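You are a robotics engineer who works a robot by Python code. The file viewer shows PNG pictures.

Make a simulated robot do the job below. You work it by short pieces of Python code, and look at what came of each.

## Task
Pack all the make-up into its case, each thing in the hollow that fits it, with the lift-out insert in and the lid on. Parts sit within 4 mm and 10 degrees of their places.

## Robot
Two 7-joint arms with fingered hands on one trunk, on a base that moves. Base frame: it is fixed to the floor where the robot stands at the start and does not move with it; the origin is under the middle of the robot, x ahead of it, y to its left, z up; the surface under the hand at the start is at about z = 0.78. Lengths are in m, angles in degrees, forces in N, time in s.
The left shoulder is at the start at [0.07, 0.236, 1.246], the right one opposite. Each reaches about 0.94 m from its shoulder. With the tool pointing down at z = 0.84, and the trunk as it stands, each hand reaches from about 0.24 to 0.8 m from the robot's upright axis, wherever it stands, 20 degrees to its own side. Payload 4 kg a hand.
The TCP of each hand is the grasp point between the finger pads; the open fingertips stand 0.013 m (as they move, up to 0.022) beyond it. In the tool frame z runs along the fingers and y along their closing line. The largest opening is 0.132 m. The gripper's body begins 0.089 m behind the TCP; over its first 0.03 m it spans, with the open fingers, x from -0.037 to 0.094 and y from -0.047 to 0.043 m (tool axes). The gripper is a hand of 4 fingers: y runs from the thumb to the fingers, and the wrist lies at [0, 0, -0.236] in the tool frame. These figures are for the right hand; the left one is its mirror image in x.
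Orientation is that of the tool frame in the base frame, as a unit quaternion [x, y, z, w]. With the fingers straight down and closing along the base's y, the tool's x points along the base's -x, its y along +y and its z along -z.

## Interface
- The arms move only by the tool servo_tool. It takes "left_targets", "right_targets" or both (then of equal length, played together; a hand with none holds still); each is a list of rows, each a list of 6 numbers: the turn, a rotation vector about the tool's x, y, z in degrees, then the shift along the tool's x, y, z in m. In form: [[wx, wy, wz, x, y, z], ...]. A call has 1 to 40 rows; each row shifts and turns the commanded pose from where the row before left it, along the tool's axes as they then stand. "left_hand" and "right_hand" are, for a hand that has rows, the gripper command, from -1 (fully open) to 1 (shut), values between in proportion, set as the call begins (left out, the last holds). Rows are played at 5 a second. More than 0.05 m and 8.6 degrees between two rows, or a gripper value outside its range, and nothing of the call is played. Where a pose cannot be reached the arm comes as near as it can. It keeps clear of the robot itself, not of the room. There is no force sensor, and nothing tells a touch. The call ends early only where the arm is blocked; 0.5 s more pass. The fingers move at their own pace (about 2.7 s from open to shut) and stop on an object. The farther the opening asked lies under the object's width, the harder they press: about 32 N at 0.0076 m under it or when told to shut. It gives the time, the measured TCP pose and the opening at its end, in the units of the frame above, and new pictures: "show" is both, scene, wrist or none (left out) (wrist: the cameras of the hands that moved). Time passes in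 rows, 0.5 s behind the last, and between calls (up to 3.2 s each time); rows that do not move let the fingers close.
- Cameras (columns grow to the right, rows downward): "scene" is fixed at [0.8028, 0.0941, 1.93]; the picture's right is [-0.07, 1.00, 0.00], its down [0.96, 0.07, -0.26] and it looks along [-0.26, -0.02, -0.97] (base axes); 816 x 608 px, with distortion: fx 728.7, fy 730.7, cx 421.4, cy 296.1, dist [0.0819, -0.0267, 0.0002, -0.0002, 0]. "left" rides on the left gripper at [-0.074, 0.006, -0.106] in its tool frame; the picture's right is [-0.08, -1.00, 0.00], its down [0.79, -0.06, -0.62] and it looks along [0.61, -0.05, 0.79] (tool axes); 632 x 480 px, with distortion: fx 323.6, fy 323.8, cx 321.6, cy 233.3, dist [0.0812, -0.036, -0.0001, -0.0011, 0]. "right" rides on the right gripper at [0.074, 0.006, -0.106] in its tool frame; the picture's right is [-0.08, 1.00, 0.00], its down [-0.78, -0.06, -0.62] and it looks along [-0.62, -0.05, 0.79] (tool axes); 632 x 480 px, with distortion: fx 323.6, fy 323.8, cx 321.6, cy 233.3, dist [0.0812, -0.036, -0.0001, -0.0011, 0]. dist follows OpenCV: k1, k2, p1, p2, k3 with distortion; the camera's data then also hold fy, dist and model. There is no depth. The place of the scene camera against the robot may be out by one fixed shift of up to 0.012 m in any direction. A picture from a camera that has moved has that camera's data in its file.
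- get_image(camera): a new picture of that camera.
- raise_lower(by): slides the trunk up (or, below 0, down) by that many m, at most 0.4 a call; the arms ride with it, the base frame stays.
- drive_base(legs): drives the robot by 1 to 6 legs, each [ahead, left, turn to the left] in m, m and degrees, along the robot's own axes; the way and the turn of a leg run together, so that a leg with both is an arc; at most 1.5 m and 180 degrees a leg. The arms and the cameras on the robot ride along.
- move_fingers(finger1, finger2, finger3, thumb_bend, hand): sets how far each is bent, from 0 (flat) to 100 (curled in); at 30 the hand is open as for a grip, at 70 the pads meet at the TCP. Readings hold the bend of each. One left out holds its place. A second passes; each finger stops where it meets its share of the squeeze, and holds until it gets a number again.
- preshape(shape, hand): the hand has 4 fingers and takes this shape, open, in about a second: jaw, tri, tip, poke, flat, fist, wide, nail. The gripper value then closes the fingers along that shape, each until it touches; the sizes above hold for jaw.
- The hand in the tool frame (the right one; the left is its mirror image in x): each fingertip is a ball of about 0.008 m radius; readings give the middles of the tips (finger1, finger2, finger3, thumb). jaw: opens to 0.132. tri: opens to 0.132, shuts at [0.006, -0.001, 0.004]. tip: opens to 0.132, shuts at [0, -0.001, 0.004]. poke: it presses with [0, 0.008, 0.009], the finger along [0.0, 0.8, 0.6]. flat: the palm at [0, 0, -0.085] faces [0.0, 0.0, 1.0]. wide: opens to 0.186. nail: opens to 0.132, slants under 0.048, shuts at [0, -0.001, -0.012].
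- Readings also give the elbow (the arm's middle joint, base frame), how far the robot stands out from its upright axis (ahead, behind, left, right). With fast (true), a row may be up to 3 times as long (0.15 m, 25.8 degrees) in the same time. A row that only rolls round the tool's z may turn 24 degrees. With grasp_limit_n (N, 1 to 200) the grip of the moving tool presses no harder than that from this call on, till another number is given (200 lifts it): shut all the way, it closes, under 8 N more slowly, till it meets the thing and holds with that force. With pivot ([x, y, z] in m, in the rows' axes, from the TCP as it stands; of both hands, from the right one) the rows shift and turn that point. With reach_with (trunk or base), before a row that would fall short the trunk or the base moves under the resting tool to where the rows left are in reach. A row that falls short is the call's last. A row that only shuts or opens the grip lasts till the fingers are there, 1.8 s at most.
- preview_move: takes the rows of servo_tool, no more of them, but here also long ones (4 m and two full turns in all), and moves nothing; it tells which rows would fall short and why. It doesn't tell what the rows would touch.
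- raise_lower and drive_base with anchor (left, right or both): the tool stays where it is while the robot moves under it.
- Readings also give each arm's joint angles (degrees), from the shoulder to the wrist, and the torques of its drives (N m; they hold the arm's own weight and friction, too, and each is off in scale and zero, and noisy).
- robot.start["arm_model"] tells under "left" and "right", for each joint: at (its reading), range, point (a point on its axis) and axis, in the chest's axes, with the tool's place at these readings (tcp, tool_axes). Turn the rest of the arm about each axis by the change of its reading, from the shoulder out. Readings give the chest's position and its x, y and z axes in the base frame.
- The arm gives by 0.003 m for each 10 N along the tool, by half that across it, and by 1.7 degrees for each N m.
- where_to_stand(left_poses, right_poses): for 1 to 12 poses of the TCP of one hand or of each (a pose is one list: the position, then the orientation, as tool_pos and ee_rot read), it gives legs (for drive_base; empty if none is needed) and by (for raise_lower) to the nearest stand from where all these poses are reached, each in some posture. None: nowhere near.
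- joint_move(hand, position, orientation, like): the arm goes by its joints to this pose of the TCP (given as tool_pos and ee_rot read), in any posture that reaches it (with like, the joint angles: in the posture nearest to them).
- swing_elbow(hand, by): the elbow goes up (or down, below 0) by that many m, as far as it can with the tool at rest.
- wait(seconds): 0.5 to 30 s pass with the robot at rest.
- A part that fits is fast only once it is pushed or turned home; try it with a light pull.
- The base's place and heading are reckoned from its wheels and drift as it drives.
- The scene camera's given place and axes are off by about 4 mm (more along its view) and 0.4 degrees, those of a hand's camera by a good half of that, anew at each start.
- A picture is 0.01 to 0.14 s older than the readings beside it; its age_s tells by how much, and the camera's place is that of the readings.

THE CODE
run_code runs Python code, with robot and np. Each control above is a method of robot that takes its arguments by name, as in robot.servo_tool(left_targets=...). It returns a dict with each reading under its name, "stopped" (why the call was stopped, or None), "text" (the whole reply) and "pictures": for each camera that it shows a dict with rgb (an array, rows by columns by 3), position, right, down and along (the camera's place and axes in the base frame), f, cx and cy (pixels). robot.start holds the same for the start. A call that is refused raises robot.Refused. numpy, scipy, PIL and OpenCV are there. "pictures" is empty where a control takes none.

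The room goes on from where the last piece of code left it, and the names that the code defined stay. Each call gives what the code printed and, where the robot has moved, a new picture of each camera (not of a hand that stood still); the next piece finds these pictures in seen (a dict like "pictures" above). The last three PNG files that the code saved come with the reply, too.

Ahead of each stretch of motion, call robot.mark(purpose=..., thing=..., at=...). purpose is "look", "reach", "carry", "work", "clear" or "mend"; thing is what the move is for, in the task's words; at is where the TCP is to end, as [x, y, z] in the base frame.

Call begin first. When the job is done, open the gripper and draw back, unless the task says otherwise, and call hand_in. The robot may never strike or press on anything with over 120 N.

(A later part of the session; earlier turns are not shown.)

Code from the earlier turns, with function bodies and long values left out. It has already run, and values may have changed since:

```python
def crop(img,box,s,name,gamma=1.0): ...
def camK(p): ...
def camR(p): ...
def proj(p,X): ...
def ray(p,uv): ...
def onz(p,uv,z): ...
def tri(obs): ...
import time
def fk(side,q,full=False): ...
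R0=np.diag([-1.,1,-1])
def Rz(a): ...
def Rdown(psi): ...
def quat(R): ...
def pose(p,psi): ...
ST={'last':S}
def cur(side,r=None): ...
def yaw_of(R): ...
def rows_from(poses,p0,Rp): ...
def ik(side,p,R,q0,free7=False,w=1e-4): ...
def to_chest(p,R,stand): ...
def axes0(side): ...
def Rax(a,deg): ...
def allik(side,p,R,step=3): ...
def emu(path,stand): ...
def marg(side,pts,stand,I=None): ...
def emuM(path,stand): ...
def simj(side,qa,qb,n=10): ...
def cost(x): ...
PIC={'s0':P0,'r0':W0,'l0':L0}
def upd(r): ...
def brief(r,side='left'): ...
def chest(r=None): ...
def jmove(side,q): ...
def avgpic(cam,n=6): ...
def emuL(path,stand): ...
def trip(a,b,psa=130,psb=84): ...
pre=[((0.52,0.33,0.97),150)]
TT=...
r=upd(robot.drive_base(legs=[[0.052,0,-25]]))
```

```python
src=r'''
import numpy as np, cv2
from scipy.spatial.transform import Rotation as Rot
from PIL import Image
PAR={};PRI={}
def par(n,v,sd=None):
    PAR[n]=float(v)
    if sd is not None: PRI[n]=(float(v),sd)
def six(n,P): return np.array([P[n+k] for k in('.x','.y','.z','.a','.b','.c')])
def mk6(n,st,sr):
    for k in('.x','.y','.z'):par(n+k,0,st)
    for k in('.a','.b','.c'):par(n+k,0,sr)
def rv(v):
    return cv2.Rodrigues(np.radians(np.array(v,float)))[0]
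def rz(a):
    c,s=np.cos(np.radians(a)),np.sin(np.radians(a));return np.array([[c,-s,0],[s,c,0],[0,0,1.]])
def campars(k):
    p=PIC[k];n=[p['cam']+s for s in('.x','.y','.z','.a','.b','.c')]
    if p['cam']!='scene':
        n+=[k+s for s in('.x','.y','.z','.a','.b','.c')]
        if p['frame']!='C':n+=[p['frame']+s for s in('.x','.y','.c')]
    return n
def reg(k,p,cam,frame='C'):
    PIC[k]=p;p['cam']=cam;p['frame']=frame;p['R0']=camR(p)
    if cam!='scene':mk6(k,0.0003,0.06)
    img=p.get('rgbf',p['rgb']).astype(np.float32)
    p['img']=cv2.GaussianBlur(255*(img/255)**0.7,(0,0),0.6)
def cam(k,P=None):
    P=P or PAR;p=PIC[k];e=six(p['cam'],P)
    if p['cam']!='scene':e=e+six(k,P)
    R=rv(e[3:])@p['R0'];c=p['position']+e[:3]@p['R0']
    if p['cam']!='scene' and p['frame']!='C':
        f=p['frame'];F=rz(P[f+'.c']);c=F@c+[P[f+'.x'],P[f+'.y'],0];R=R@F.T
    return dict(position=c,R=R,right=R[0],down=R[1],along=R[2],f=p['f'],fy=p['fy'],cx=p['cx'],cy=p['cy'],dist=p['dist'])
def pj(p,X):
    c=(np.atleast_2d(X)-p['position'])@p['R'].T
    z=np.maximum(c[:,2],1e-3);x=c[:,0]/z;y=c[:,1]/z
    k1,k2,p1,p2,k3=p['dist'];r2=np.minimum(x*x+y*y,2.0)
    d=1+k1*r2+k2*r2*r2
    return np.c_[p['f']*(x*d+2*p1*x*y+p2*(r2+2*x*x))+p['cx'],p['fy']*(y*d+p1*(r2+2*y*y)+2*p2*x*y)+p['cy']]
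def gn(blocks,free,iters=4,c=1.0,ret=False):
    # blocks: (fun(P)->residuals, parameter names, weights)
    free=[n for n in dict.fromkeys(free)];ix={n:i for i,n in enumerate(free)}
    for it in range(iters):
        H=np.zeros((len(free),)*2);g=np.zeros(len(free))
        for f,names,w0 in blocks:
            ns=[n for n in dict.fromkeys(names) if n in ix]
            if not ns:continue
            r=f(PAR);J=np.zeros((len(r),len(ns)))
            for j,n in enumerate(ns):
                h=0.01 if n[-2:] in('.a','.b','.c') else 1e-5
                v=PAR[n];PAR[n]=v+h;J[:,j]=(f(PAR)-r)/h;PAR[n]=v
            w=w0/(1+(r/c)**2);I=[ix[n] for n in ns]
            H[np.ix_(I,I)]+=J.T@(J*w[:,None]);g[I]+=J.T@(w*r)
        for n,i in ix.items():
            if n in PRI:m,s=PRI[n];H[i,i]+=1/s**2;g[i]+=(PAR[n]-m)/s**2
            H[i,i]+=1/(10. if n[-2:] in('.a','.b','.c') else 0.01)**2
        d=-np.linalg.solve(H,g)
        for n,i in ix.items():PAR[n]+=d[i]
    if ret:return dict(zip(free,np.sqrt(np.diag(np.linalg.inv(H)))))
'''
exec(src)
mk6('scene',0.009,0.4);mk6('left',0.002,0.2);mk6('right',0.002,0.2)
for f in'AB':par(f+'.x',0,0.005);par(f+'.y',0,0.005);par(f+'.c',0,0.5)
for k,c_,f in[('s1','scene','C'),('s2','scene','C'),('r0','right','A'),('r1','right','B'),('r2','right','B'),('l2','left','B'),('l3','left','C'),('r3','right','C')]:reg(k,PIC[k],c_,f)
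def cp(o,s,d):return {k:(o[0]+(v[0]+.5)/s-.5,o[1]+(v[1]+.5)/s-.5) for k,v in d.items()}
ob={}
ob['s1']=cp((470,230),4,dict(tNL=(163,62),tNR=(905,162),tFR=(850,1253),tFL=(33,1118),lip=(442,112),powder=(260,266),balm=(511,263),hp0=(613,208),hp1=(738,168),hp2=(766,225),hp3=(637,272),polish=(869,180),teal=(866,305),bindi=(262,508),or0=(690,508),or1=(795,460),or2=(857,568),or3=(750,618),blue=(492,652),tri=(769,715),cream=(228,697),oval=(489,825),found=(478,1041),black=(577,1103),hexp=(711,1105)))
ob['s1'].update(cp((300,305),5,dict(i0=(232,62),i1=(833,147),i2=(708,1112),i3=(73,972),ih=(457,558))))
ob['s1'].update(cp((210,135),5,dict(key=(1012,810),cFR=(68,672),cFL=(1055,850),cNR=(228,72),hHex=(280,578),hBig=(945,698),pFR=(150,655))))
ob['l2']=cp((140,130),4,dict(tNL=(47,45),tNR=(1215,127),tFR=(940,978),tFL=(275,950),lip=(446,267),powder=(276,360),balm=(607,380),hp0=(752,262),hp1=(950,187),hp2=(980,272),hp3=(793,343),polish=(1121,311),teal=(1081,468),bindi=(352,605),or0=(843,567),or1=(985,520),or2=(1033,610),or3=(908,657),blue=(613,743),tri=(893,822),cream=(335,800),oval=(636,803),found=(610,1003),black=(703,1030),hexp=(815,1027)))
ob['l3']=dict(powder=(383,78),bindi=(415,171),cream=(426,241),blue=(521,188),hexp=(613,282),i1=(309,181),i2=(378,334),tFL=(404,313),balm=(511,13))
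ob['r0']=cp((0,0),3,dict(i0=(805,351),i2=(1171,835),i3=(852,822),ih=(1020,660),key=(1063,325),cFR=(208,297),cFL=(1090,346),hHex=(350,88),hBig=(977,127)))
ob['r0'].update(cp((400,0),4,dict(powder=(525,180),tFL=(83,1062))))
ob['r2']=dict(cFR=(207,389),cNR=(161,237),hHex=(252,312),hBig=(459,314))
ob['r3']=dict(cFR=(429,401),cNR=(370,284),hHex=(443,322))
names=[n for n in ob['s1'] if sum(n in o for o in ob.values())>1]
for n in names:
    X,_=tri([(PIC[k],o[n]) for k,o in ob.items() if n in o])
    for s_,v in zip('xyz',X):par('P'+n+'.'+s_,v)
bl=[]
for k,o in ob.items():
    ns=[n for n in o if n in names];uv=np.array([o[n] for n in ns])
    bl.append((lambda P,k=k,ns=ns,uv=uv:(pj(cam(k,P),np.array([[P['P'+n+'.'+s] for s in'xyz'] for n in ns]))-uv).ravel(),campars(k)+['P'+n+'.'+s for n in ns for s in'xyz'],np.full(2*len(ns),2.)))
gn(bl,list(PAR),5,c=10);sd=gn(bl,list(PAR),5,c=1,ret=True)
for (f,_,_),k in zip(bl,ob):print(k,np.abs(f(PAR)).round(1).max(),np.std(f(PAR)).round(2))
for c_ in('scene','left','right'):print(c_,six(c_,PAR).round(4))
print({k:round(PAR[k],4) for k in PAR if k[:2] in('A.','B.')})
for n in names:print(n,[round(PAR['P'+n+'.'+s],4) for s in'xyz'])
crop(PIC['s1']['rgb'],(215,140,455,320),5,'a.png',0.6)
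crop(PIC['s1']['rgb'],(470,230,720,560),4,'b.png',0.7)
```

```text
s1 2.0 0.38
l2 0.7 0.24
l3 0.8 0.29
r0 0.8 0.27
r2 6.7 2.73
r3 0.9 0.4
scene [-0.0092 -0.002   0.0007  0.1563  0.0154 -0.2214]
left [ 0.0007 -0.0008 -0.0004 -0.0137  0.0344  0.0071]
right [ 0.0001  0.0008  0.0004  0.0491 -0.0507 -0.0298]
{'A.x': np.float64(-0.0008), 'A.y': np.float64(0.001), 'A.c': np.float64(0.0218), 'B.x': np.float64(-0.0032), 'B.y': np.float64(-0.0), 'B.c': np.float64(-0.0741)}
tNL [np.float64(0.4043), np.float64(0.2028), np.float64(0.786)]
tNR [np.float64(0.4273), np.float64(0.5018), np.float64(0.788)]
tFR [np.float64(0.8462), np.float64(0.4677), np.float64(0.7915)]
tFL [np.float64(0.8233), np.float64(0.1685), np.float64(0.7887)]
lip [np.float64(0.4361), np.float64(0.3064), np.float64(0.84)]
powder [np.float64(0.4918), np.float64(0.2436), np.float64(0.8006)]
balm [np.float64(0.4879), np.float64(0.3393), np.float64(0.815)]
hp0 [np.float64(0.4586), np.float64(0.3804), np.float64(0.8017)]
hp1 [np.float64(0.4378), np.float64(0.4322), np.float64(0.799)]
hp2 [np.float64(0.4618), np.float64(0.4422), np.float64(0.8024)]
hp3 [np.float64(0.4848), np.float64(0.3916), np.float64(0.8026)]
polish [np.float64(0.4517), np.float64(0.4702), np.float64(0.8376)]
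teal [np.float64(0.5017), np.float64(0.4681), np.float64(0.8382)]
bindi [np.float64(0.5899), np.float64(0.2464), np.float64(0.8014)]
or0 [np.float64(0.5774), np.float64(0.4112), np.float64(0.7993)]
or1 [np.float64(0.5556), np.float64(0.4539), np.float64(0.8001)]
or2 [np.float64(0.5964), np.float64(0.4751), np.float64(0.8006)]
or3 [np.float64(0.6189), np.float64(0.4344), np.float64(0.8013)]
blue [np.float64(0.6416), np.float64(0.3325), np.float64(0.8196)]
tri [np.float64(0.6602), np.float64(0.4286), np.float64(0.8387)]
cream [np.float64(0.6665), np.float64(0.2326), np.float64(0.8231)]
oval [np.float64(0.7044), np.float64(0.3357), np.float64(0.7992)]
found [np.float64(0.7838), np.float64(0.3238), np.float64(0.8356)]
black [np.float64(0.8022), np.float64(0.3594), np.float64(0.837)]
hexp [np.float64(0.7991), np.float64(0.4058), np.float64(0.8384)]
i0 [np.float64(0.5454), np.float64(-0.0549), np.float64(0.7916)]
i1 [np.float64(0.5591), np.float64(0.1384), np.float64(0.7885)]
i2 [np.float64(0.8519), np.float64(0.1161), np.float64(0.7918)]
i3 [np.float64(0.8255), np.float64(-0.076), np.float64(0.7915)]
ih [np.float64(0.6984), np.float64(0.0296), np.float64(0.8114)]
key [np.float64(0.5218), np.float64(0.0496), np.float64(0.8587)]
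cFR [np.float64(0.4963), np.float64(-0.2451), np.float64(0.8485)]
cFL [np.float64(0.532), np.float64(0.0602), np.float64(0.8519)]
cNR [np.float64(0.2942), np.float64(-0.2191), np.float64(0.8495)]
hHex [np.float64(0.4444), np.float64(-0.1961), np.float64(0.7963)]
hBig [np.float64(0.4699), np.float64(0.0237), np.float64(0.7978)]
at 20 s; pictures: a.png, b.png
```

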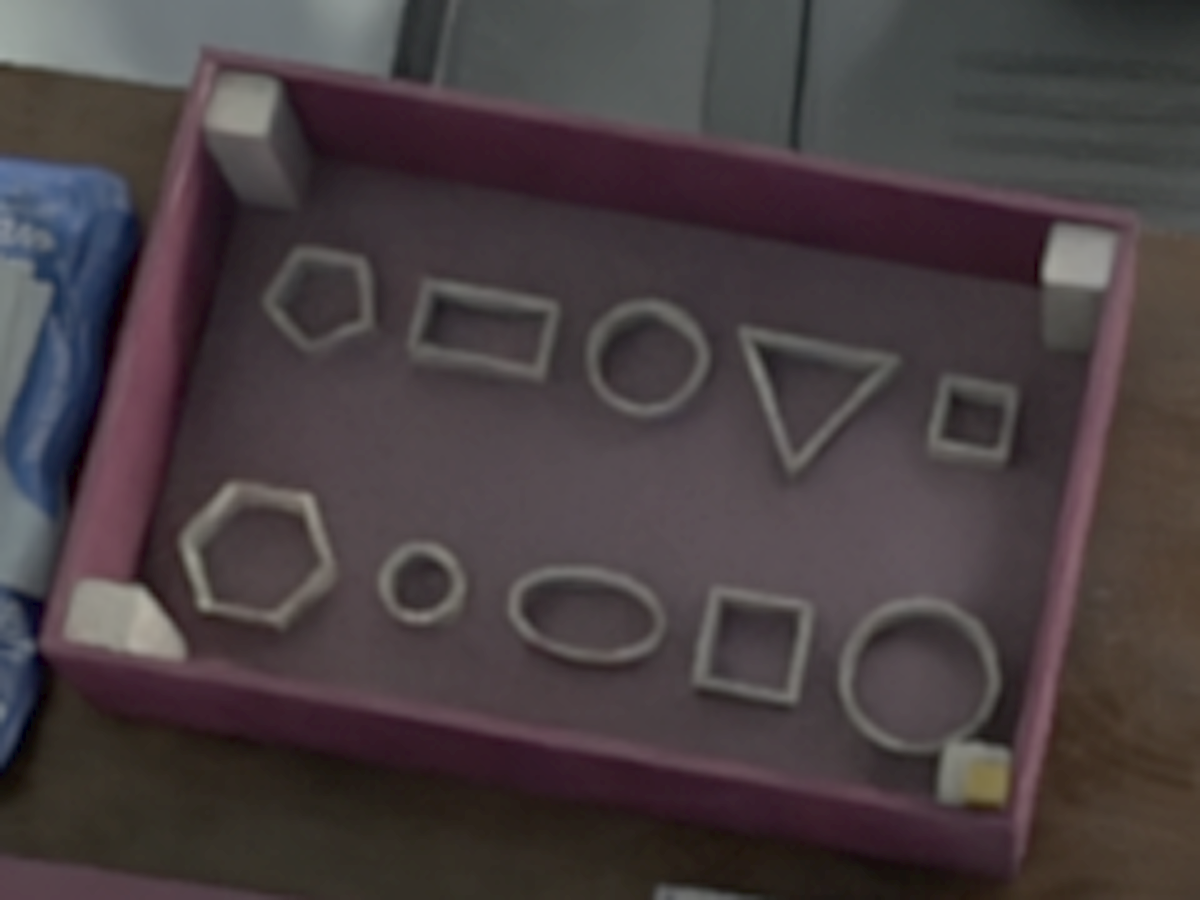

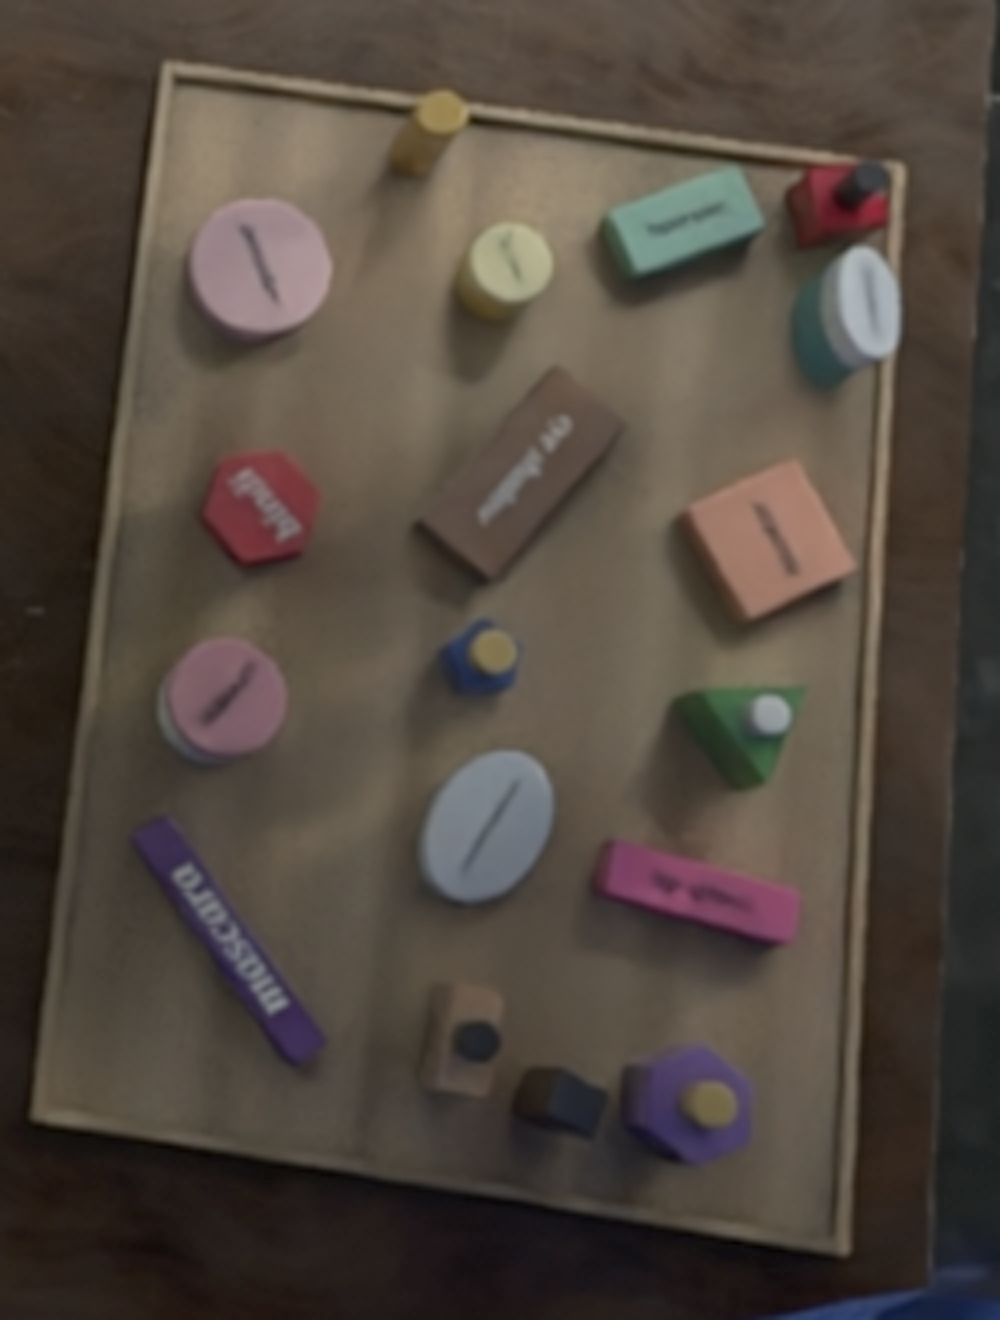

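```python
src2=r'''
from scipy.ndimage import map_coordinates
class Rec(dict):
    def __init__(s,d):s.d=d;s.seen=[]
    def __getitem__(s,k):s.seen.append(k);return s.d[k]
NS=32
def outline(sh,a,b):
    if sh in'ce':
        t=np.arange(NS)*2*np.pi/NS;return np.c_[a*np.cos(t),b*np.sin(t)]*1.002
    if sh=='r':return np.array([[a,-b],[a,b],[-a,b],[-a,-b]])
    n=int(sh[1]);t=np.arange(n)*2*np.pi/n;return a/np.cos(np.pi/n)*np.c_[np.cos(t),np.sin(t)]
SHP={}   # name -> list of (part name, shape, fun(P)->(a,b,cx,cy,yaw,z0,z1,thick))
def tf(k,inst,P):
    nm,ps=inst
    t=np.array([P[ps+'.x'],P[ps+'.y'],P[ps+'.z']]);R=rz(P[ps+'.c'])
    if ps+'.a' in PAR:R=rv([P[ps+'.a'],P[ps+'.b'],0])@R
    if '@h' in ps:
        hp,hR=PIC[k]['tcp'];H=hR@R0.T;t=hp+H@t;R=H@R
    return t,R
def lverts(part,P):
    a,b,cx,cy,yw,z0,z1,th=part[2](P);Rr=rz(yw)[:2,:2];V=[]
    for o in([outline(part[1],a+th,b+th),outline(part[1],a,b)] if th else[outline(part[1],a,b)]):
        o=o@Rr.T+[cx,cy];V+=[np.c_[o,np.full(len(o),z1)],np.c_[o,np.full(len(o),z0)]]
    return np.vstack(V)
def wverts(k,inst,part,P):
    t,R=tf(k,inst,P);return lverts(part,P)@R.T+t
def camI(k,inst,P):
    if '@h' in inst[1]:
        p=PIC[k];e=six(p['cam'],P);R=rv(e[3:])@p['R0']
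        return dict(position=p['position']+e[:3]@p['R0'],R=R,f=p['f'],fy=p['fy'],cx=p['cx'],cy=p['cy'],dist=p['dist'])
    return cam(k,P)
def inpoly(o,q,eps):
    e=np.roll(o,-1,0)-o;n=np.c_[e[:,1],-e[:,0]];n/=np.linalg.norm(n,axis=1,keepdims=True)
    return (q@n.T-(o*n).sum(1)).max(1)<-eps
def occluded(k,X):
    C=cam(k)['position'];d=C-X;d/=np.linalg.norm(d,axis=1,keepdims=True)
    occ=np.zeros(len(X),bool)
    for inst in PIC[k]['inst']:
        t,R=tf(k,inst,PAR);Xl=(X-t)@R;dl=d@R
        for part in SHP[inst[0]]:
            V=lverts(part,PAR);th=part[2](PAR)[7];n=len(V)//(4 if th else 2)
            z1,z0=V[0,2],V[n,2];o=V[:n,:2];c=o.mean(0);rad=np.linalg.norm(o-c,axis=1).max()
            dz=np.maximum(dl[:,2],0.05)
            s0=np.maximum((z0-Xl[:,2])/dz,0.0012);s1=(z1-0.0003-Xl[:,2])/dz
            A=Xl[:,:2]+dl[:,:2]*s0[:,None];B=Xl[:,:2]+dl[:,:2]*s1[:,None]
            u=np.clip(((c-A)*(B-A)).sum(1)/(((B-A)**2).sum(1)+1e-12),0,1)
            m=np.where((s1>s0)&~occ&(np.linalg.norm(A+(B-A)*u[:,None]-c,axis=1)<rad))[0]
            if not len(m):continue
            ns=int(min(120,max(3,np.linalg.norm((B-A)[m],axis=1).max()/0.0012+2)))
            q=(A[m,None]+(B-A)[m,None]*np.linspace(0,1,ns)[None,:,None]).reshape(-1,2)
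            ins=inpoly(o,q,0.0003)
            if th:ins&=~inpoly(V[2*n:3*n,:2],q,-0.0003)
            occ[m[ins.reshape(len(m),ns).any(1)]]=True
    return occ
def samples(k,inst,part,sp=3.0):
    V=wverts(k,inst,part,PAR);c=camI(k,inst,PAR);th=part[2](PAR)[7];n=len(V)//(4 if th else 2)
    uv=pj(c,V);out=[];dep=(V-c['position'])@c['R'][2]
    if dep.min()<0.02:return np.zeros((0,4))
    for base,sg in([(0,1),(2*n,-1)] if th else[(0,1)]):
        T=V[base:base+n];up=T[0]-V[base+n];nr=np.cross(np.roll(T,-1,0)-T,up)*sg
        vis=((c['position']-T)*nr).sum(1)>0
        E=[]
        for i in range(n):
            j=(i+1)%n
            E.append((base+i,base+j,0 if not vis[i] else 1))
            if vis[i]:E.append((base+n+i,base+n+j,2))
            if vis[i]!=vis[i-1]:E.append((base+i,base+n+i,3))
            elif vis[i] and n<10:E.append((base+i,base+n+i,4))
        for a,b,ty in E:
            L=np.linalg.norm(uv[a]-uv[b])
            if n>10 and ty<3:
                m=int(max(1,round(L/sp)))
                if L<sp*0.5 and a%2:continue
                ts=(np.arange(m)+.5)/m
            else:
                if L<4:continue
                m=int(min(40,max(1,(L-3)/sp)));ts=(1.5+(L-3)*(np.arange(m)+.5)/m)/L
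            out+=[(a,b,t,ty) for t in ts]
    return np.array(out).reshape(-1,4)
def spts(V,s):
    return V[s[:,0].astype(int)]*(1-s[:,2:3])+V[s[:,1].astype(int)]*s[:,2:3]
def visible(k,only=None,sp=3.0):
    p=PIC[k];L=[];h,w=p['img'].shape[:2]
    for inst in p['inst']:
        if only is not None and inst[1] not in only:continue
        for part in SHP[inst[0]]:
            s=samples(k,inst,part,sp)
            if not len(s):continue
            V=wverts(k,inst,part,PAR);c=camI(k,inst,PAR);X=spts(V,s);uv=pj(c,X)
            s2=s.copy();s2[:,2]+=0.01;tg=pj(c,spts(V,s2))-uv;tg/=np.linalg.norm(tg,axis=1,keepdims=True)+1e-12
            ok=(uv[:,0]>4)&(uv[:,0]<w-5)&(uv[:,1]>4)&(uv[:,1]<h-5)
            if p.get('mask') is not None:ok[ok]&=p['mask'][uv[ok,1].astype(int),uv[ok,0].astype(int)]==0
            if ok.any():L.append([inst,part,s[ok],X[ok],uv[ok],np.c_[-tg[ok,1],tg[ok,0]]])
    if not L:return []
    occ=occluded(k,np.vstack([l[3] for l in L]));i=0;out=[]
    for l in L:
        m=~occ[i:i+len(l[2])];i+=len(l[2])
        if m.any():out.append(l[:2]+[x[m] for x in l[2:]])
    return out
WT=np.array([1,0.5,0.5,1,0.4])
def measure(k,rng,only=None,thr=4.0):
    img=PIC[k]['img'];B=[]
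    o=np.arange(-rng-1,rng+1.01,0.25)
    for inst,part,s,X,uv,nr in visible(k,only):
        tg=np.c_[nr[:,1],-nr[:,0]]
        q=uv[:,None,None]+nr[:,None,None]*o[None,:,None,None]+tg[:,None,None]*np.array([-1,0,1])[None,None,:,None]
        pr=np.stack([map_coordinates(img[...,ch],[q[...,1],q[...,0]],order=1,mode='nearest').mean(2) for ch in range(3)],-1)
        d=pr[:,4:]-pr[:,:-4];oo=o[2:-2]
        lum=d.mean(-1);g=np.sqrt(lum**2+2.0*((d-lum[...,None])**2).mean(-1))
        pk=np.zeros_like(g,bool);pk[:,1:-1]=(g[:,1:-1]>=g[:,:-2])&(g[:,1:-1]>g[:,2:])
        sc_=np.where(pk,g*np.exp(-0.5*(oo/(0.6*rng))**2),0);j=np.clip(sc_.argmax(1),1,len(oo)-2);i=np.arange(len(j))
        g0,g1,g2=g[i,j-1],g[i,j],g[i,j+1];off=oo[j]+0.25*np.clip(0.5*(g0-g2)/(g0-2*g1+g2-1e-9),-1,1)
        ok=(sc_.max(1)>0)&(g1>thr)&(np.abs(off)<=rng)
        if ok.sum()<1:continue
        tgt=(uv+nr*off[:,None])[ok];s_=s[ok];n_=nr[ok]
        f=lambda P,inst=inst,part=part,s_=s_,n_=n_,tgt=tgt:((pj(camI(k,inst,P),spts(wverts(k,inst,part,P),s_))-tgt)*n_).sum(1)
        rec=Rec(PAR);f(rec)
        B.append((f,list(dict.fromkeys(rec.seen)),WT[s_[:,3].astype(int)]*np.clip(g1[ok]/15,0.2,1)*PIC[k].get('w',1.0)))
    return B
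def fit(keys,free,rngs=(3,2,1.5),only=None,iters=2):
    for rng in rngs:
        B=[b for k in keys for b in measure(k,rng,only)]
        fr=[n for n in PAR if free(n) and any(n in b[1] for b in B)] if callable(free) else free
        sd=gn(B,fr,iters,c=max(0.4,rng/4),ret=True)
    r=np.concatenate([b[0](PAR) for b in B]) if B else np.zeros(1)
    return sd,len(r),round(float(np.median(np.abs(r))),2)
def show(k,box,s,name,gamma=0.7,only=None):
    p=PIC[k];h,w=p['rgb'].shape[:2];x0,y0,x1,y1=[int(v) for v in box];x0=max(x0,0);y0=max(y0,0);x1=min(x1,w);y1=min(y1,h)
    c=cv2.resize(p['rgb'][y0:y1,x0:x1],None,fx=s,fy=s,interpolation=cv2.INTER_CUBIC);c=(255*(c/255.)**gamma).astype(np.uint8)
    for inst,part,s_,X,uv,nr in visible(k,only,sp=3.0):
        for u in(uv-[x0,y0]+.5)*s-.5:cv2.circle(c,(int(round(u[0]*8)),int(round(u[1]*8))),9,(0,255,255) if '@h' not in inst[1] else (0,255,0),-1,cv2.LINE_AA,3)
    if name:Image.fromarray(c).save(name)
    return c
'''
exec(src2)
def mkpose(n,x,y,z,c):
    par(n+'.x',x);par(n+'.y',y);par(n+'.z',z);par(n+'.c',c)
C1=cam('s1');ZT=0.783
def sp(o,s,pts,z):return onz(C1,[(o[0]+(v[0]+.5)/s-.5,o[1]+(v[1]+.5)/s-.5) for v in pts],z)[:,:2]
def from_poly(sh,Q):
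    c=Q.mean(0)
    if sh=='r':
        e1=(Q[1]-Q[0]+Q[2]-Q[3])/2;e2=(Q[2]-Q[1]+Q[3]-Q[0])/2
        if np.linalg.norm(e1)<np.linalg.norm(e2):e1,e2=e2,e1
        return c,np.linalg.norm(e1)/2,np.linalg.norm(e2)/2,np.degrees(np.arctan2(e1[1],e1[0]))
    if sh=='e':
        e1=Q[2]-Q[0];return c,np.linalg.norm(e1)/2,np.linalg.norm(Q[3]-Q[1])/2,np.degrees(np.arctan2(e1[1],e1[0]))
    if sh=='c':return c,np.linalg.norm(Q[1]-Q[0])/2,0,0
    n=int(sh[1]);z=(Q-c)@[1,1j];return c,np.abs(z).mean()*np.cos(np.pi/n),0,np.degrees(np.angle(((z/abs(z))**n).sum()))/n
IT={ # shape, top outline in the scene crop, body height, total height, cap radius
'lip':('c',[(418,112),(467,112)],0.056,None,None),'powder':('c',[(190,266),(331,266)],0.017,None,None),'balm':('c',[(470,263),(552,263)],0.032,None,None),
'cream':('c',[(168,697),(288,697)],0.040,None,None),'teal':('e',[(862,247),(899,303),(871,363),(834,306)],0.055,None,None),'oval':('e',[(527,755),(545,855),(450,897),(433,797)],0.016,None,None),
'hair':('r',[(613,208),(738,168),(766,225),(637,272)],0.017,None,None),'eye':('r',[(558,368),(622,428),(492,577),(420,522)],0.015,None,None),'orange':('r',[(690,508),(795,460),(857,568),(750,618)],0.016,None,None),
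'gloss':('r',[(612,842),(803,888),(793,940),(601,893)],0.017,None,None),'masc':('r',[(135,835),(168,815),(326,1043),(297,1063)],0.016,None,None),
'bindi':('n6',[(232,455),(288,451),(322,500),(300,558),(243,567),(203,515)],0.018,None,None),'black':('r',[(562,1070),(608,1092),(594,1137),(548,1115)],0.054,None,None),
'polish':('r',[(820,168),(885,160),(892,222),(826,232)],0.032,0.054,0.0075),'found':('r',[(452,985),(503,986),(492,1094),(440,1092)],0.04,0.053,0.0075),
'tri':('n3',[(708,688),(808,685),(765,783)],0.036,0.055,0.0075),'blue':('n5',[(483,620),(522,642),(515,687),(468,692),(452,648)],0.022,0.037,0.008),'hexp':('n6',[(660,1060),(710,1045),(753,1080),(748,1140),(697,1165),(648,1125)],0.04,0.055,0.009)}
for n,(sh,pts,hb,ht,rc) in IT.items():
    c,a,b,yw=from_poly(sh,sp((470,230),4,pts,ZT+hb))
    if rc:c=np.array([PAR['P'+n+'.x'],PAR['P'+n+'.y']])
    mkpose(n+'@t',c[0],c[1],ZT,yw);par(n+':a1',a);par(n+':hb',hb)
    two=sh in're' and n not in('orange','black','polish')
    if two:par(n+':b1',b)
    elif sh=='r':PAR[n+':a1']=(a+b)/2
    SHP[n]=[('body',sh,lambda P,n=n,two=two:(P[n+':a1'],P[n+(':b1' if two else':a1')],0,0,0,0,P[n+':hb'],0))]
    if rc:
        par(n+':rc',rc);par(n+':ht',ht)
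        SHP[n].append(('cap','c',lambda P,n=n:(P[n+':rc'],P[n+':rc'],0,0,0,P[n+':hb'],P[n+':ht'],0)))
par('ZT',ZT);par('Z0',0.779)
def tf(k,inst,P):
    nm,ps=inst
    z=P['ZT'] if ps.endswith('@t') else P['Z0'] if ps.endswith('@0') else P[ps+'.z']
    t=np.array([P[ps+'.x'],P[ps+'.y'],z]);R=rz(P[ps+'.c'])
    if ps+'.a' in PAR:R=rv([P[ps+'.a'],P[ps+'.b'],0])@R
    if '@h' in ps:
        hp,hR=PIC[k]['tcp'];H=hR@R0.T;t=hp+H@t;R=H@R
    return t,R
PP=lambda n:np.array([PAR['P'+n+'.x'],PAR['P'+n+'.y']])
c,a,b,yw=from_poly('r',np.array([PP('tNL'),PP('tFL'),PP('tFR'),PP('tNR')]));mkpose('tray@0',*c,0,yw)
par('tray:a1',a-0.005);par('tray:b1',b-0.005);par('tray:t',0.005);par('tray:h',0.009)
SHP['tray']=[('rim','r',lambda P:(P['tray:a1'],P['tray:b1'],0,0,0,P['ZT']-P['Z0'],P['tray:h'],P['tray:t']))]
# case: local x along the short side
c,a,b,yw=from_poly('r',sp((215,140),5,[(205,47),(1140,213),(1030,825),(42,648)],0.85));yw-=90;mkpose('case@0',*c,0,yw);print('case',c,a,b,yw)
par('case:a1',b-0.004);par('case:b1',a-0.004);par('case:t',0.004);par('case:h',0.071);par('case:zf',0.005);par('case:hr',0.012);par('case:tr',0.003);par('case:p',0.010);par('case:hp',0.066);par('case:k',0.006);par('case:hk',0.079);par('case:kg',0.0)
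SHP['case']=[('wall','r',lambda P:(P['case:a1'],P['case:b1'],0,0,0,P['case:zf'],P['case:h'],P['case:t']))]
for sx in(1,-1):
  for sy in(1,-1):SHP['case'].append(('post','r',lambda P,sx=sx,sy=sy:(P['case:p'],P['case:p'],sx*(P['case:a1']-P['case:p']),sy*(P['case:b1']-P['case:p']),0,P['case:zf'],P['case:hp'],0)))
SHP['case'].append(('key','r',lambda P:(P['case:k'],P['case:k'],P['case:a1']-P['case:k']-P['case:kg'],P['case:b1']-P['case:k']-P['case:kg'],0,P['case:hp'],P['case:hk'],0)))
def addh(own,n,sh,Q,c0,y0):
    c,a,b,yw=from_poly(sh,Q);l=rz(-y0)[:2,:2]@(c-c0);h='H'+n
    two=n+':b1' in PAR
    if sh=='r' and not two:a=(a+b)/2
    k=np.cos(np.pi/int(sh[1])) if sh[0]=='n' else 1
    par(h+'.x',l[0]);par(h+'.y',l[1]);par(h+'.c',yw-y0 if sh!='c' else 0);par(h+':a1',a-0.0015)
    if two:par(h+':b1',b-0.0015)
    SHP[own].append((h,sh,lambda P:(P[h+':a1'],P[h+(':b1' if two else':a1')],P[h+'.x'],P[h+'.y'],P[h+'.c'] if sh!='c' else 0,P[own+':zf'],P[own+':zf']+P[own+':hr'],P[own+':tr'])))
for n,pts in dict(blue=[(302,248),(368,256),(374,318),(315,348),(268,298)],found=[(428,283),(555,303),(540,375),(412,355)],balm=[(590,357),(707,360)],tri=[(743,328),(897,358),(792,470)],black=[(943,378),(1015,386),(1003,458),(931,449)],hexp=[(235,485),(308,494),(332,563),(280,622),(205,608),(183,540)],lip=[(383,583),(463,585)],teal=[(511,604),(592,570),(663,626),(580,660)],polish=[(715,592),(810,604),(795,698),(698,684)],cream=[(843,672),(997,676)]).items():
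    addh('case',n,IT[n][0],sp((215,140),5,pts,0.796),c,yw)
Q=np.array([PP('i0'),PP('i1'),PP('i2'),PP('i0')+PP('i2')-PP('i1')]);c,a,b,yw=from_poly('r',Q);yw=(yw+90)%180-90;mkpose('ins@0',*c,0,yw);print('ins',c,a,b,yw)
par('ins:a1',a-0.003);par('ins:b1',b-0.003);par('ins:t',0.003);par('ins:h',0.011);par('ins:zf',0.004);par('ins:hr',0.006);par('ins:tr',0.003);par('ins:ha',0.022);par('ins:hb',0.006);par('ins:hh',0.033)
SHP['ins']=[('rim','r',lambda P:(P['ins:a1'],P['ins:b1'],0,0,0,P['ins:zf'],P['ins:h'],P['ins:t'])),('handle','r',lambda P:(P['ins:ha'],P['ins:hb'],0,0,0,P['ins:zf'],P['ins:hh'],0))]
for n,pts in dict(orange=[(292,143),(453,162),(430,328),(263,305)],hair=[(480,180),(581,194),(555,382),(452,372)],oval=[(683,174),(747,287),(660,387),(595,272)],masc=[(260,366),(324,373),(268,716),(202,708)],eye=[(597,440),(725,455),(686,750),(555,735)],powder=[(153,870),(356,873)],gloss=[(412,720),(489,728),(452,987),(371,977)],bindi=[(583,840),(654,893),(645,985),(561,1027),(492,968),(501,880)]).items():
    addh('ins',n,IT[n][0],sp((300,305),5,pts,0.789),c,yw)
Q=sp((90,150),3,[(213,460),(628,521),(498,1157),(50,1090)],0.812);c,a,b,yw=from_poly('r',Q);yw=(yw+90)%180-90;mkpose('lid@0',*c,0,yw);print('lid',c,a,b,yw)
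par('lid:a1',a);par('lid:b1',b);par('lid:h',0.033);par('lid:ha',0.035);par('lid:hb',0.007);par('lid:hh',0.06)
SHP['lid']=[('box','r',lambda P:(P['lid:a1'],P['lid:b1'],0,0,0,0,P['lid:h'],0)),('handle','r',lambda P:(P['lid:ha'],P['lid:hb'],0,0,0,P['lid:h'],P['lid:hh'],0))]
WORLD=[(n,n+'@t') for n in IT]+[(n,n+'@0') for n in('tray','case','ins','lid')]
pl=np.array([(0,186),(27,175),(36,142),(78,117),(105,110),(138,127),(140,155),(132,172),(153,182),(155,218),(170,233),(163,300),(161,350),(192,437),(330,428),(365,446),(417,444),(422,418),(452,368),(467,310),(476,280),(469,240),(472,205),(500,195),(533,207),(557,238),(552,268),(576,308),(564,337),(564,480),(0,480)])
ML=np.zeros((480,632),np.uint8);cv2.fillPoly(ML,[pl],1);MR=cv2.dilate(np.roll(ML[:,::-1],(-4,3),(0,1)),np.ones((7,7),np.uint8))
for k in('s1','s2','r0','r1','r2','r3','l2','l3'):
    PIC[k]['inst']=list(WORLD);PIC[k]['mask']=None if k[0]=='s' else ML if k[0]=='l' else MR
show('s1',(90,135,730,560),2,'a.png');show('l2',(140,130,460,400),4,'b.png');show('r2',(130,160,520,430),3,'c.png',0.5)
```

```text
case [ 0.41240413 -0.07901377] 0.1536451384462876 0.10211527979014752 -6.537731130638193
ins [0.69866714 0.03058205] 0.1468448177844199 0.09688160052631661 -4.355246268164279
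lid [ 0.71366558 -0.2473694 ] 0.15786144050580653 0.10944180729839693 -4.54604688646549
at 20 s; pictures: a.png, b.png, c.png
```

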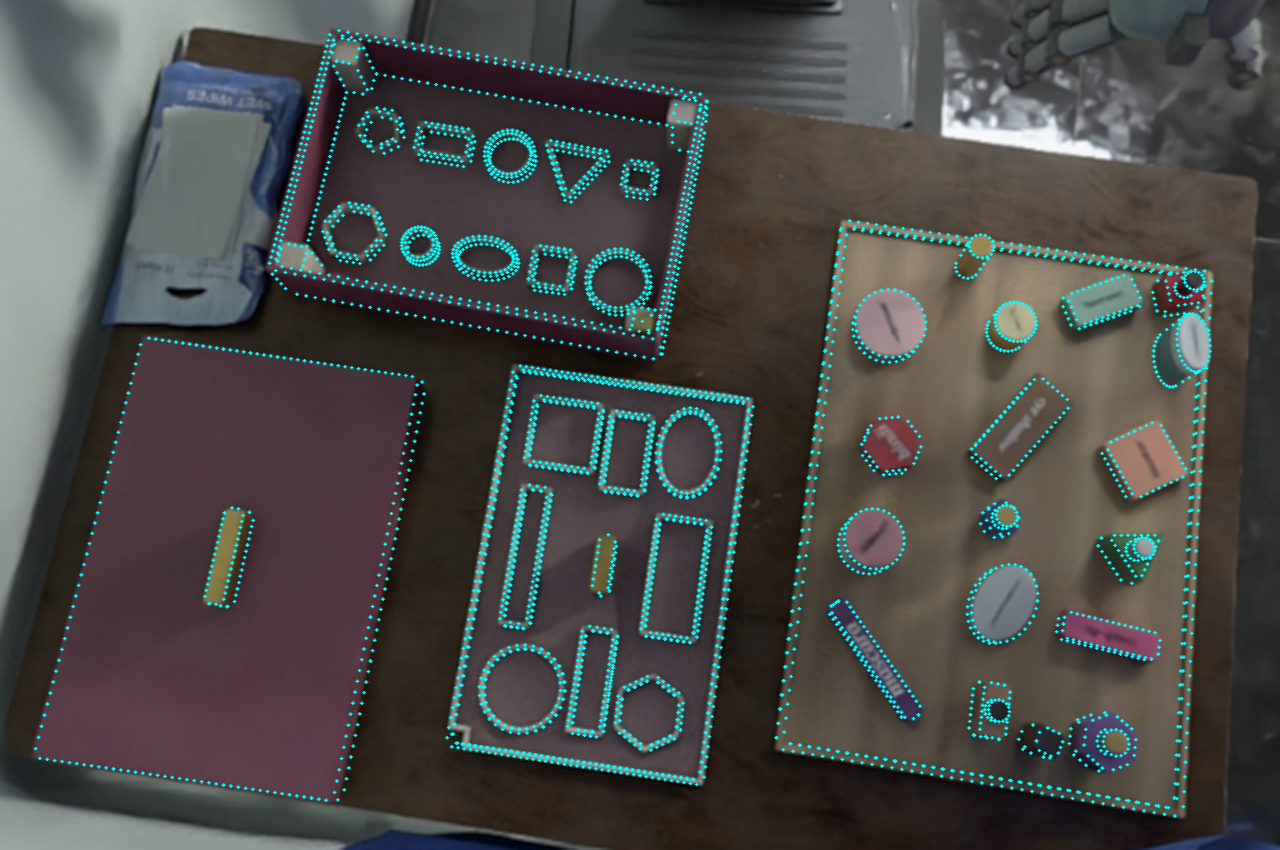

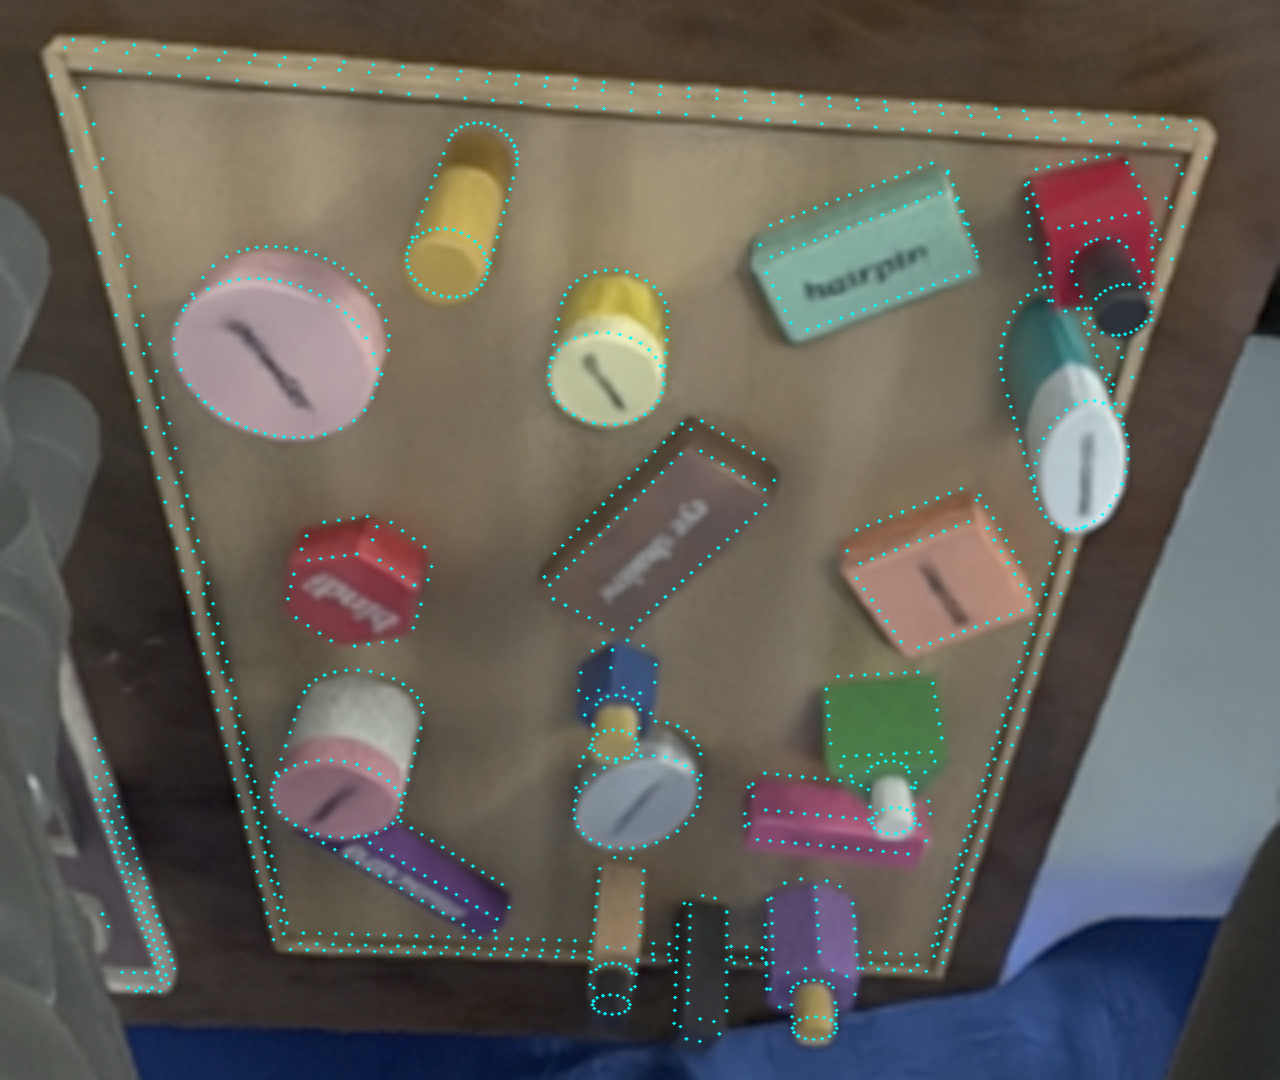

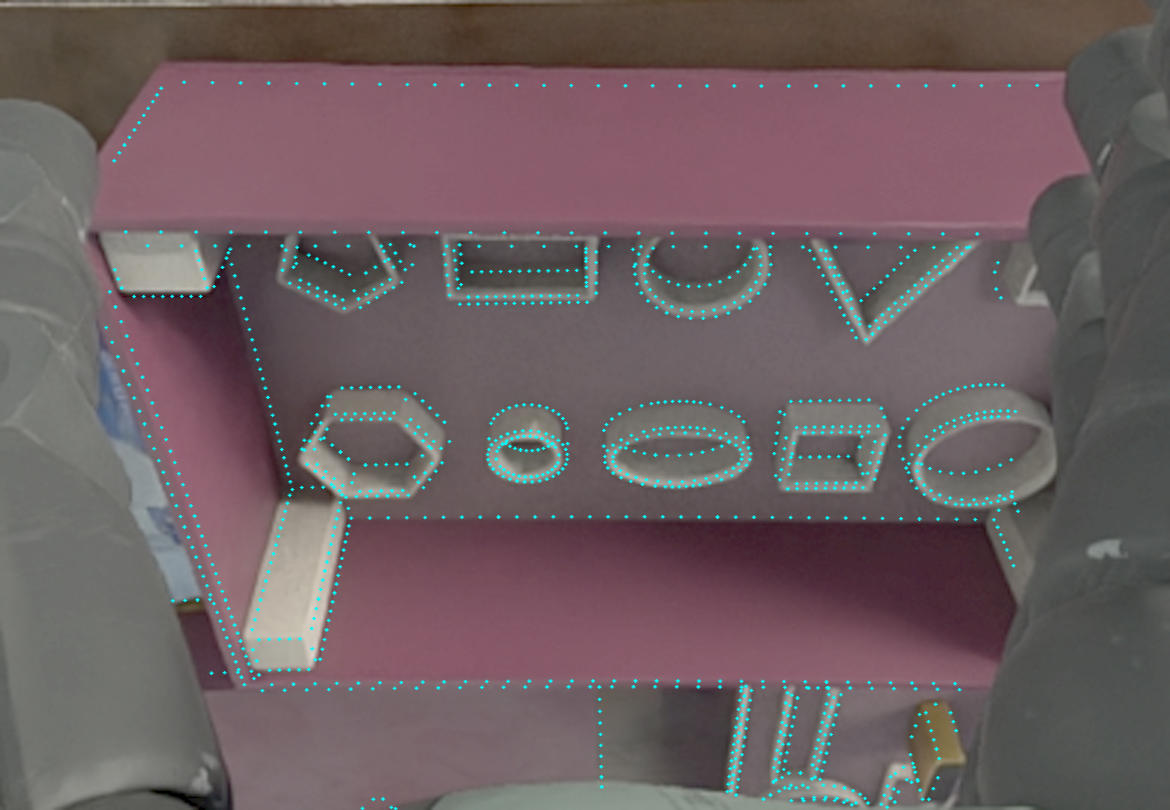

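```python
def lverts(part,P):
    a,b,cx,cy,yw,z0,z1,th=part[2](P);Rr=rz(yw)[:2,:2];V=[]
    for i,o in enumerate([outline(part[1],a+th,b+th),outline(part[1],a,b)] if th else[outline(part[1],a,b)]):
        o=o@Rr.T+[cx,cy];V+=[np.c_[o,np.full(len(o),z1)],np.c_[o,np.full(len(o),0 if i==0 and part[0] in('wall','rim') else z0)]]
    return np.vstack(V)
for n in list(PAR):
    if n.startswith('P'):PAR.pop(n)
PAR['ZT']=0.784;PAR['case:tr']=0.0025;PAR['tray:t']=0.004;PAR['tray:a1']+=0.001;PAR['tray:b1']+=0.001
for n in IT:
    if IT[n][0]=='c':PRI[n+'@t.c']=(0,0.01);
KEYS=['s1','r0','r1','r2','r3','l2','l3']
t0=time.time()
sd,n_,m_=fit(KEYS,lambda n:True,rngs=(3,2.5,2,2,1.5,1.5));print(n_,m_,time.time()-t0)
def report():
    for c_ in('scene','left','right'):print(c_,six(c_,PAR).round(4),[round(sd.get(c_+s,0),4) for s in('.x','.y','.z','.a','.b','.c')])
    print({k:round(float(PAR[k]),4) for k in PAR if k[:2] in('A.','B.','Z0','ZT')})
    for o in('tray','case','ins','lid'):print(o,{k.replace(o,''):round(float(PAR[k]),4) for k in PAR if k.startswith(o) and not k.endswith('.z')})
    for n in IT:
        g=lambda k:round(float(PAR[k])*1000,1) if k in PAR else None
        print('%7s'%n,IT[n][0],[round(float(PAR[n+'@t.'+s]),4) for s in'xy'],round(PAR[n+'@t.c'],1),'a,b',g(n+':a1'),g(n+':b1'),'h',g(n+':hb'),g(n+':ht'),'cap',g(n+':rc'),'| H',g('H'+n+'.x'),g('H'+n+'.y'),round(PAR['H'+n+'.c'],1),g('H'+n+':a1'),g('H'+n+':b1'))
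report()
show('l3',(0,0,632,380),2,'a.png',0.6);show('l2',(140,130,460,400),4,'b.png');show('r2',(130,160,520,430),3,'c.png',0.5)
```

```text
12344 0.29 15.20928430557251
scene [-0.0092 -0.002   0.0007  0.1563  0.0154 -0.2214] [0, 0, 0, 0, 0, 0]
left [ 0.0007 -0.0008 -0.0004 -0.0137  0.0344  0.0071] [0, 0, 0, 0, 0, 0]
right [ 0.0001  0.0008  0.0004  0.0491 -0.0507 -0.0298] [0, 0, 0, 0, 0, 0]
{'A.x': -0.0008, 'A.y': 0.001, 'A.c': 0.0218, 'B.x': -0.0032, 'B.y': -0.0, 'B.c': -0.0741, 'ZT': 0.7874, 'Z0': 0.7809}
tray {'@0.x': 0.626, '@0.y': 0.3354, '@0.c': -4.6039, ':a1': 0.2059, ':b1': 0.146, ':t': 0.0046, ':h': 0.0085}
case {'@0.x': 0.4131, '@0.y': -0.0804, '@0.c': -6.9833, ':a1': 0.0979, ':b1': 0.1482, ':t': 0.0049, ':h': 0.0703, ':zf': 0.0047, ':hr': 0.0116, ':tr': 0.0026, ':p': 0.0102, ':hp': 0.0648, ':k': 0.0076, ':hk': 0.0754, ':kg': -0.0036}
ins {'@0.x': 0.6985, '@0.y': 0.03, '@0.c': -4.2855, ':a1': 0.1433, ':b1': 0.0931, ':t': 0.0038, ':h': 0.0105, ':zf': 0.0028, ':hr': 0.0042, ':tr': 0.0035, ':ha': 0.0207, ':hb': 0.0068, ':hh': 0.0293}
lid {'@0.x': 0.7149, '@0.y': -0.2469, '@0.c': -5.0069, ':a1': 0.1581, ':b1': 0.1078, ':h': 0.0391, ':ha': 0.0341, ':hb': 0.0073, ':hh': 0.0596}
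    lip c [0.4361, 0.3063] 0.0 a,b 9.3 None h 53.8 None cap None | H 45.2 -55.8 0.0 10.6 None
 powder c [0.4923, 0.2425] 0.0 a,b 27.6 None h 16.1 None cap None | H 97.9 -48.0 0.0 28.5 None
   balm c [0.4881, 0.3385] -0.0 a,b 15.8 None h 29.9 None cap None | H -46.4 -0.2 0.0 17.4 None
  cream c [0.6667, 0.232] 0.0 a,b 21.7 None h 37.9 None cap None | H 45.6 110.0 0.0 23.1 None
   teal e [0.5008, 0.468] 8.0 a,b 21.9 11.3 h 53.6 None cap None | H 45.4 -0.4 89.8 23.2 12.6
   oval e [0.7044, 0.3352] -29.4 a,b 30.2 20.8 h 14.1 None cap None | H -98.3 52.0 0.2 31.4 21.5
   hair r [0.4609, 0.4113] 114.4 a,b 28.0 13.9 h 14.8 None cap None | H -90.4 4.1 0.2 28.6 14.6
    eye r [0.5677, 0.3467] -38.6 a,b 41.9 17.9 h 15.5 None cap None | H -0.2 56.0 0.1 43.2 18.5
 orange r [0.587, 0.4426] 29.3 a,b 23.9 None h 14.5 None cap None | H -98.2 -47.9 0.2 24.6 None
  gloss r [0.7225, 0.4142] 78.6 a,b 35.0 8.5 h 16.4 None cap None | H 84.9 4.0 -0.1 35.7 10.6
   masc r [0.752, 0.2394] 39.1 a,b 50.1 6.2 h 15.6 None cap None | H -0.3 -62.1 -0.3 50.9 8.6
  bindi n6 [0.5889, 0.2463] -16.2 a,b 20.7 None h 15.8 None cap None | H 101.8 50.0 0.3 21.4 None
  black r [0.8028, 0.3571] 66.8 a,b 8.9 None h 55.1 None cap None | H -45.0 109.5 0.2 11.4 None
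 polish r [0.451, 0.47] 103.3 a,b 13.0 None h 28.0 52.6 cap 6.6 | H 45.4 54.8 -0.1 14.3 None
  found r [0.7841, 0.3235] -8.6 a,b 17.5 9.1 h 39.2 49.5 cap 7.4 | H -46.1 -56.2 90.2 20.6 10.4
    tri n3 [0.6609, 0.4283] 6.1 a,b 12.2 None h 38.0 53.9 cap 6.4 | H -46.2 55.4 0.1 13.3 None
   blue n5 [0.6425, 0.3317] -31.4 a,b 12.0 None h 22.8 36.0 cap 7.9 | H -48.2 -110.1 -0.0 14.2 None
   hexp n6 [0.7996, 0.405] -4.3 a,b 18.2 None h 37.0 54.6 cap 7.9 | H 45.4 -110.9 30.4 19.6 None
at 20 s; pictures: a.png, b.png, c.png
```

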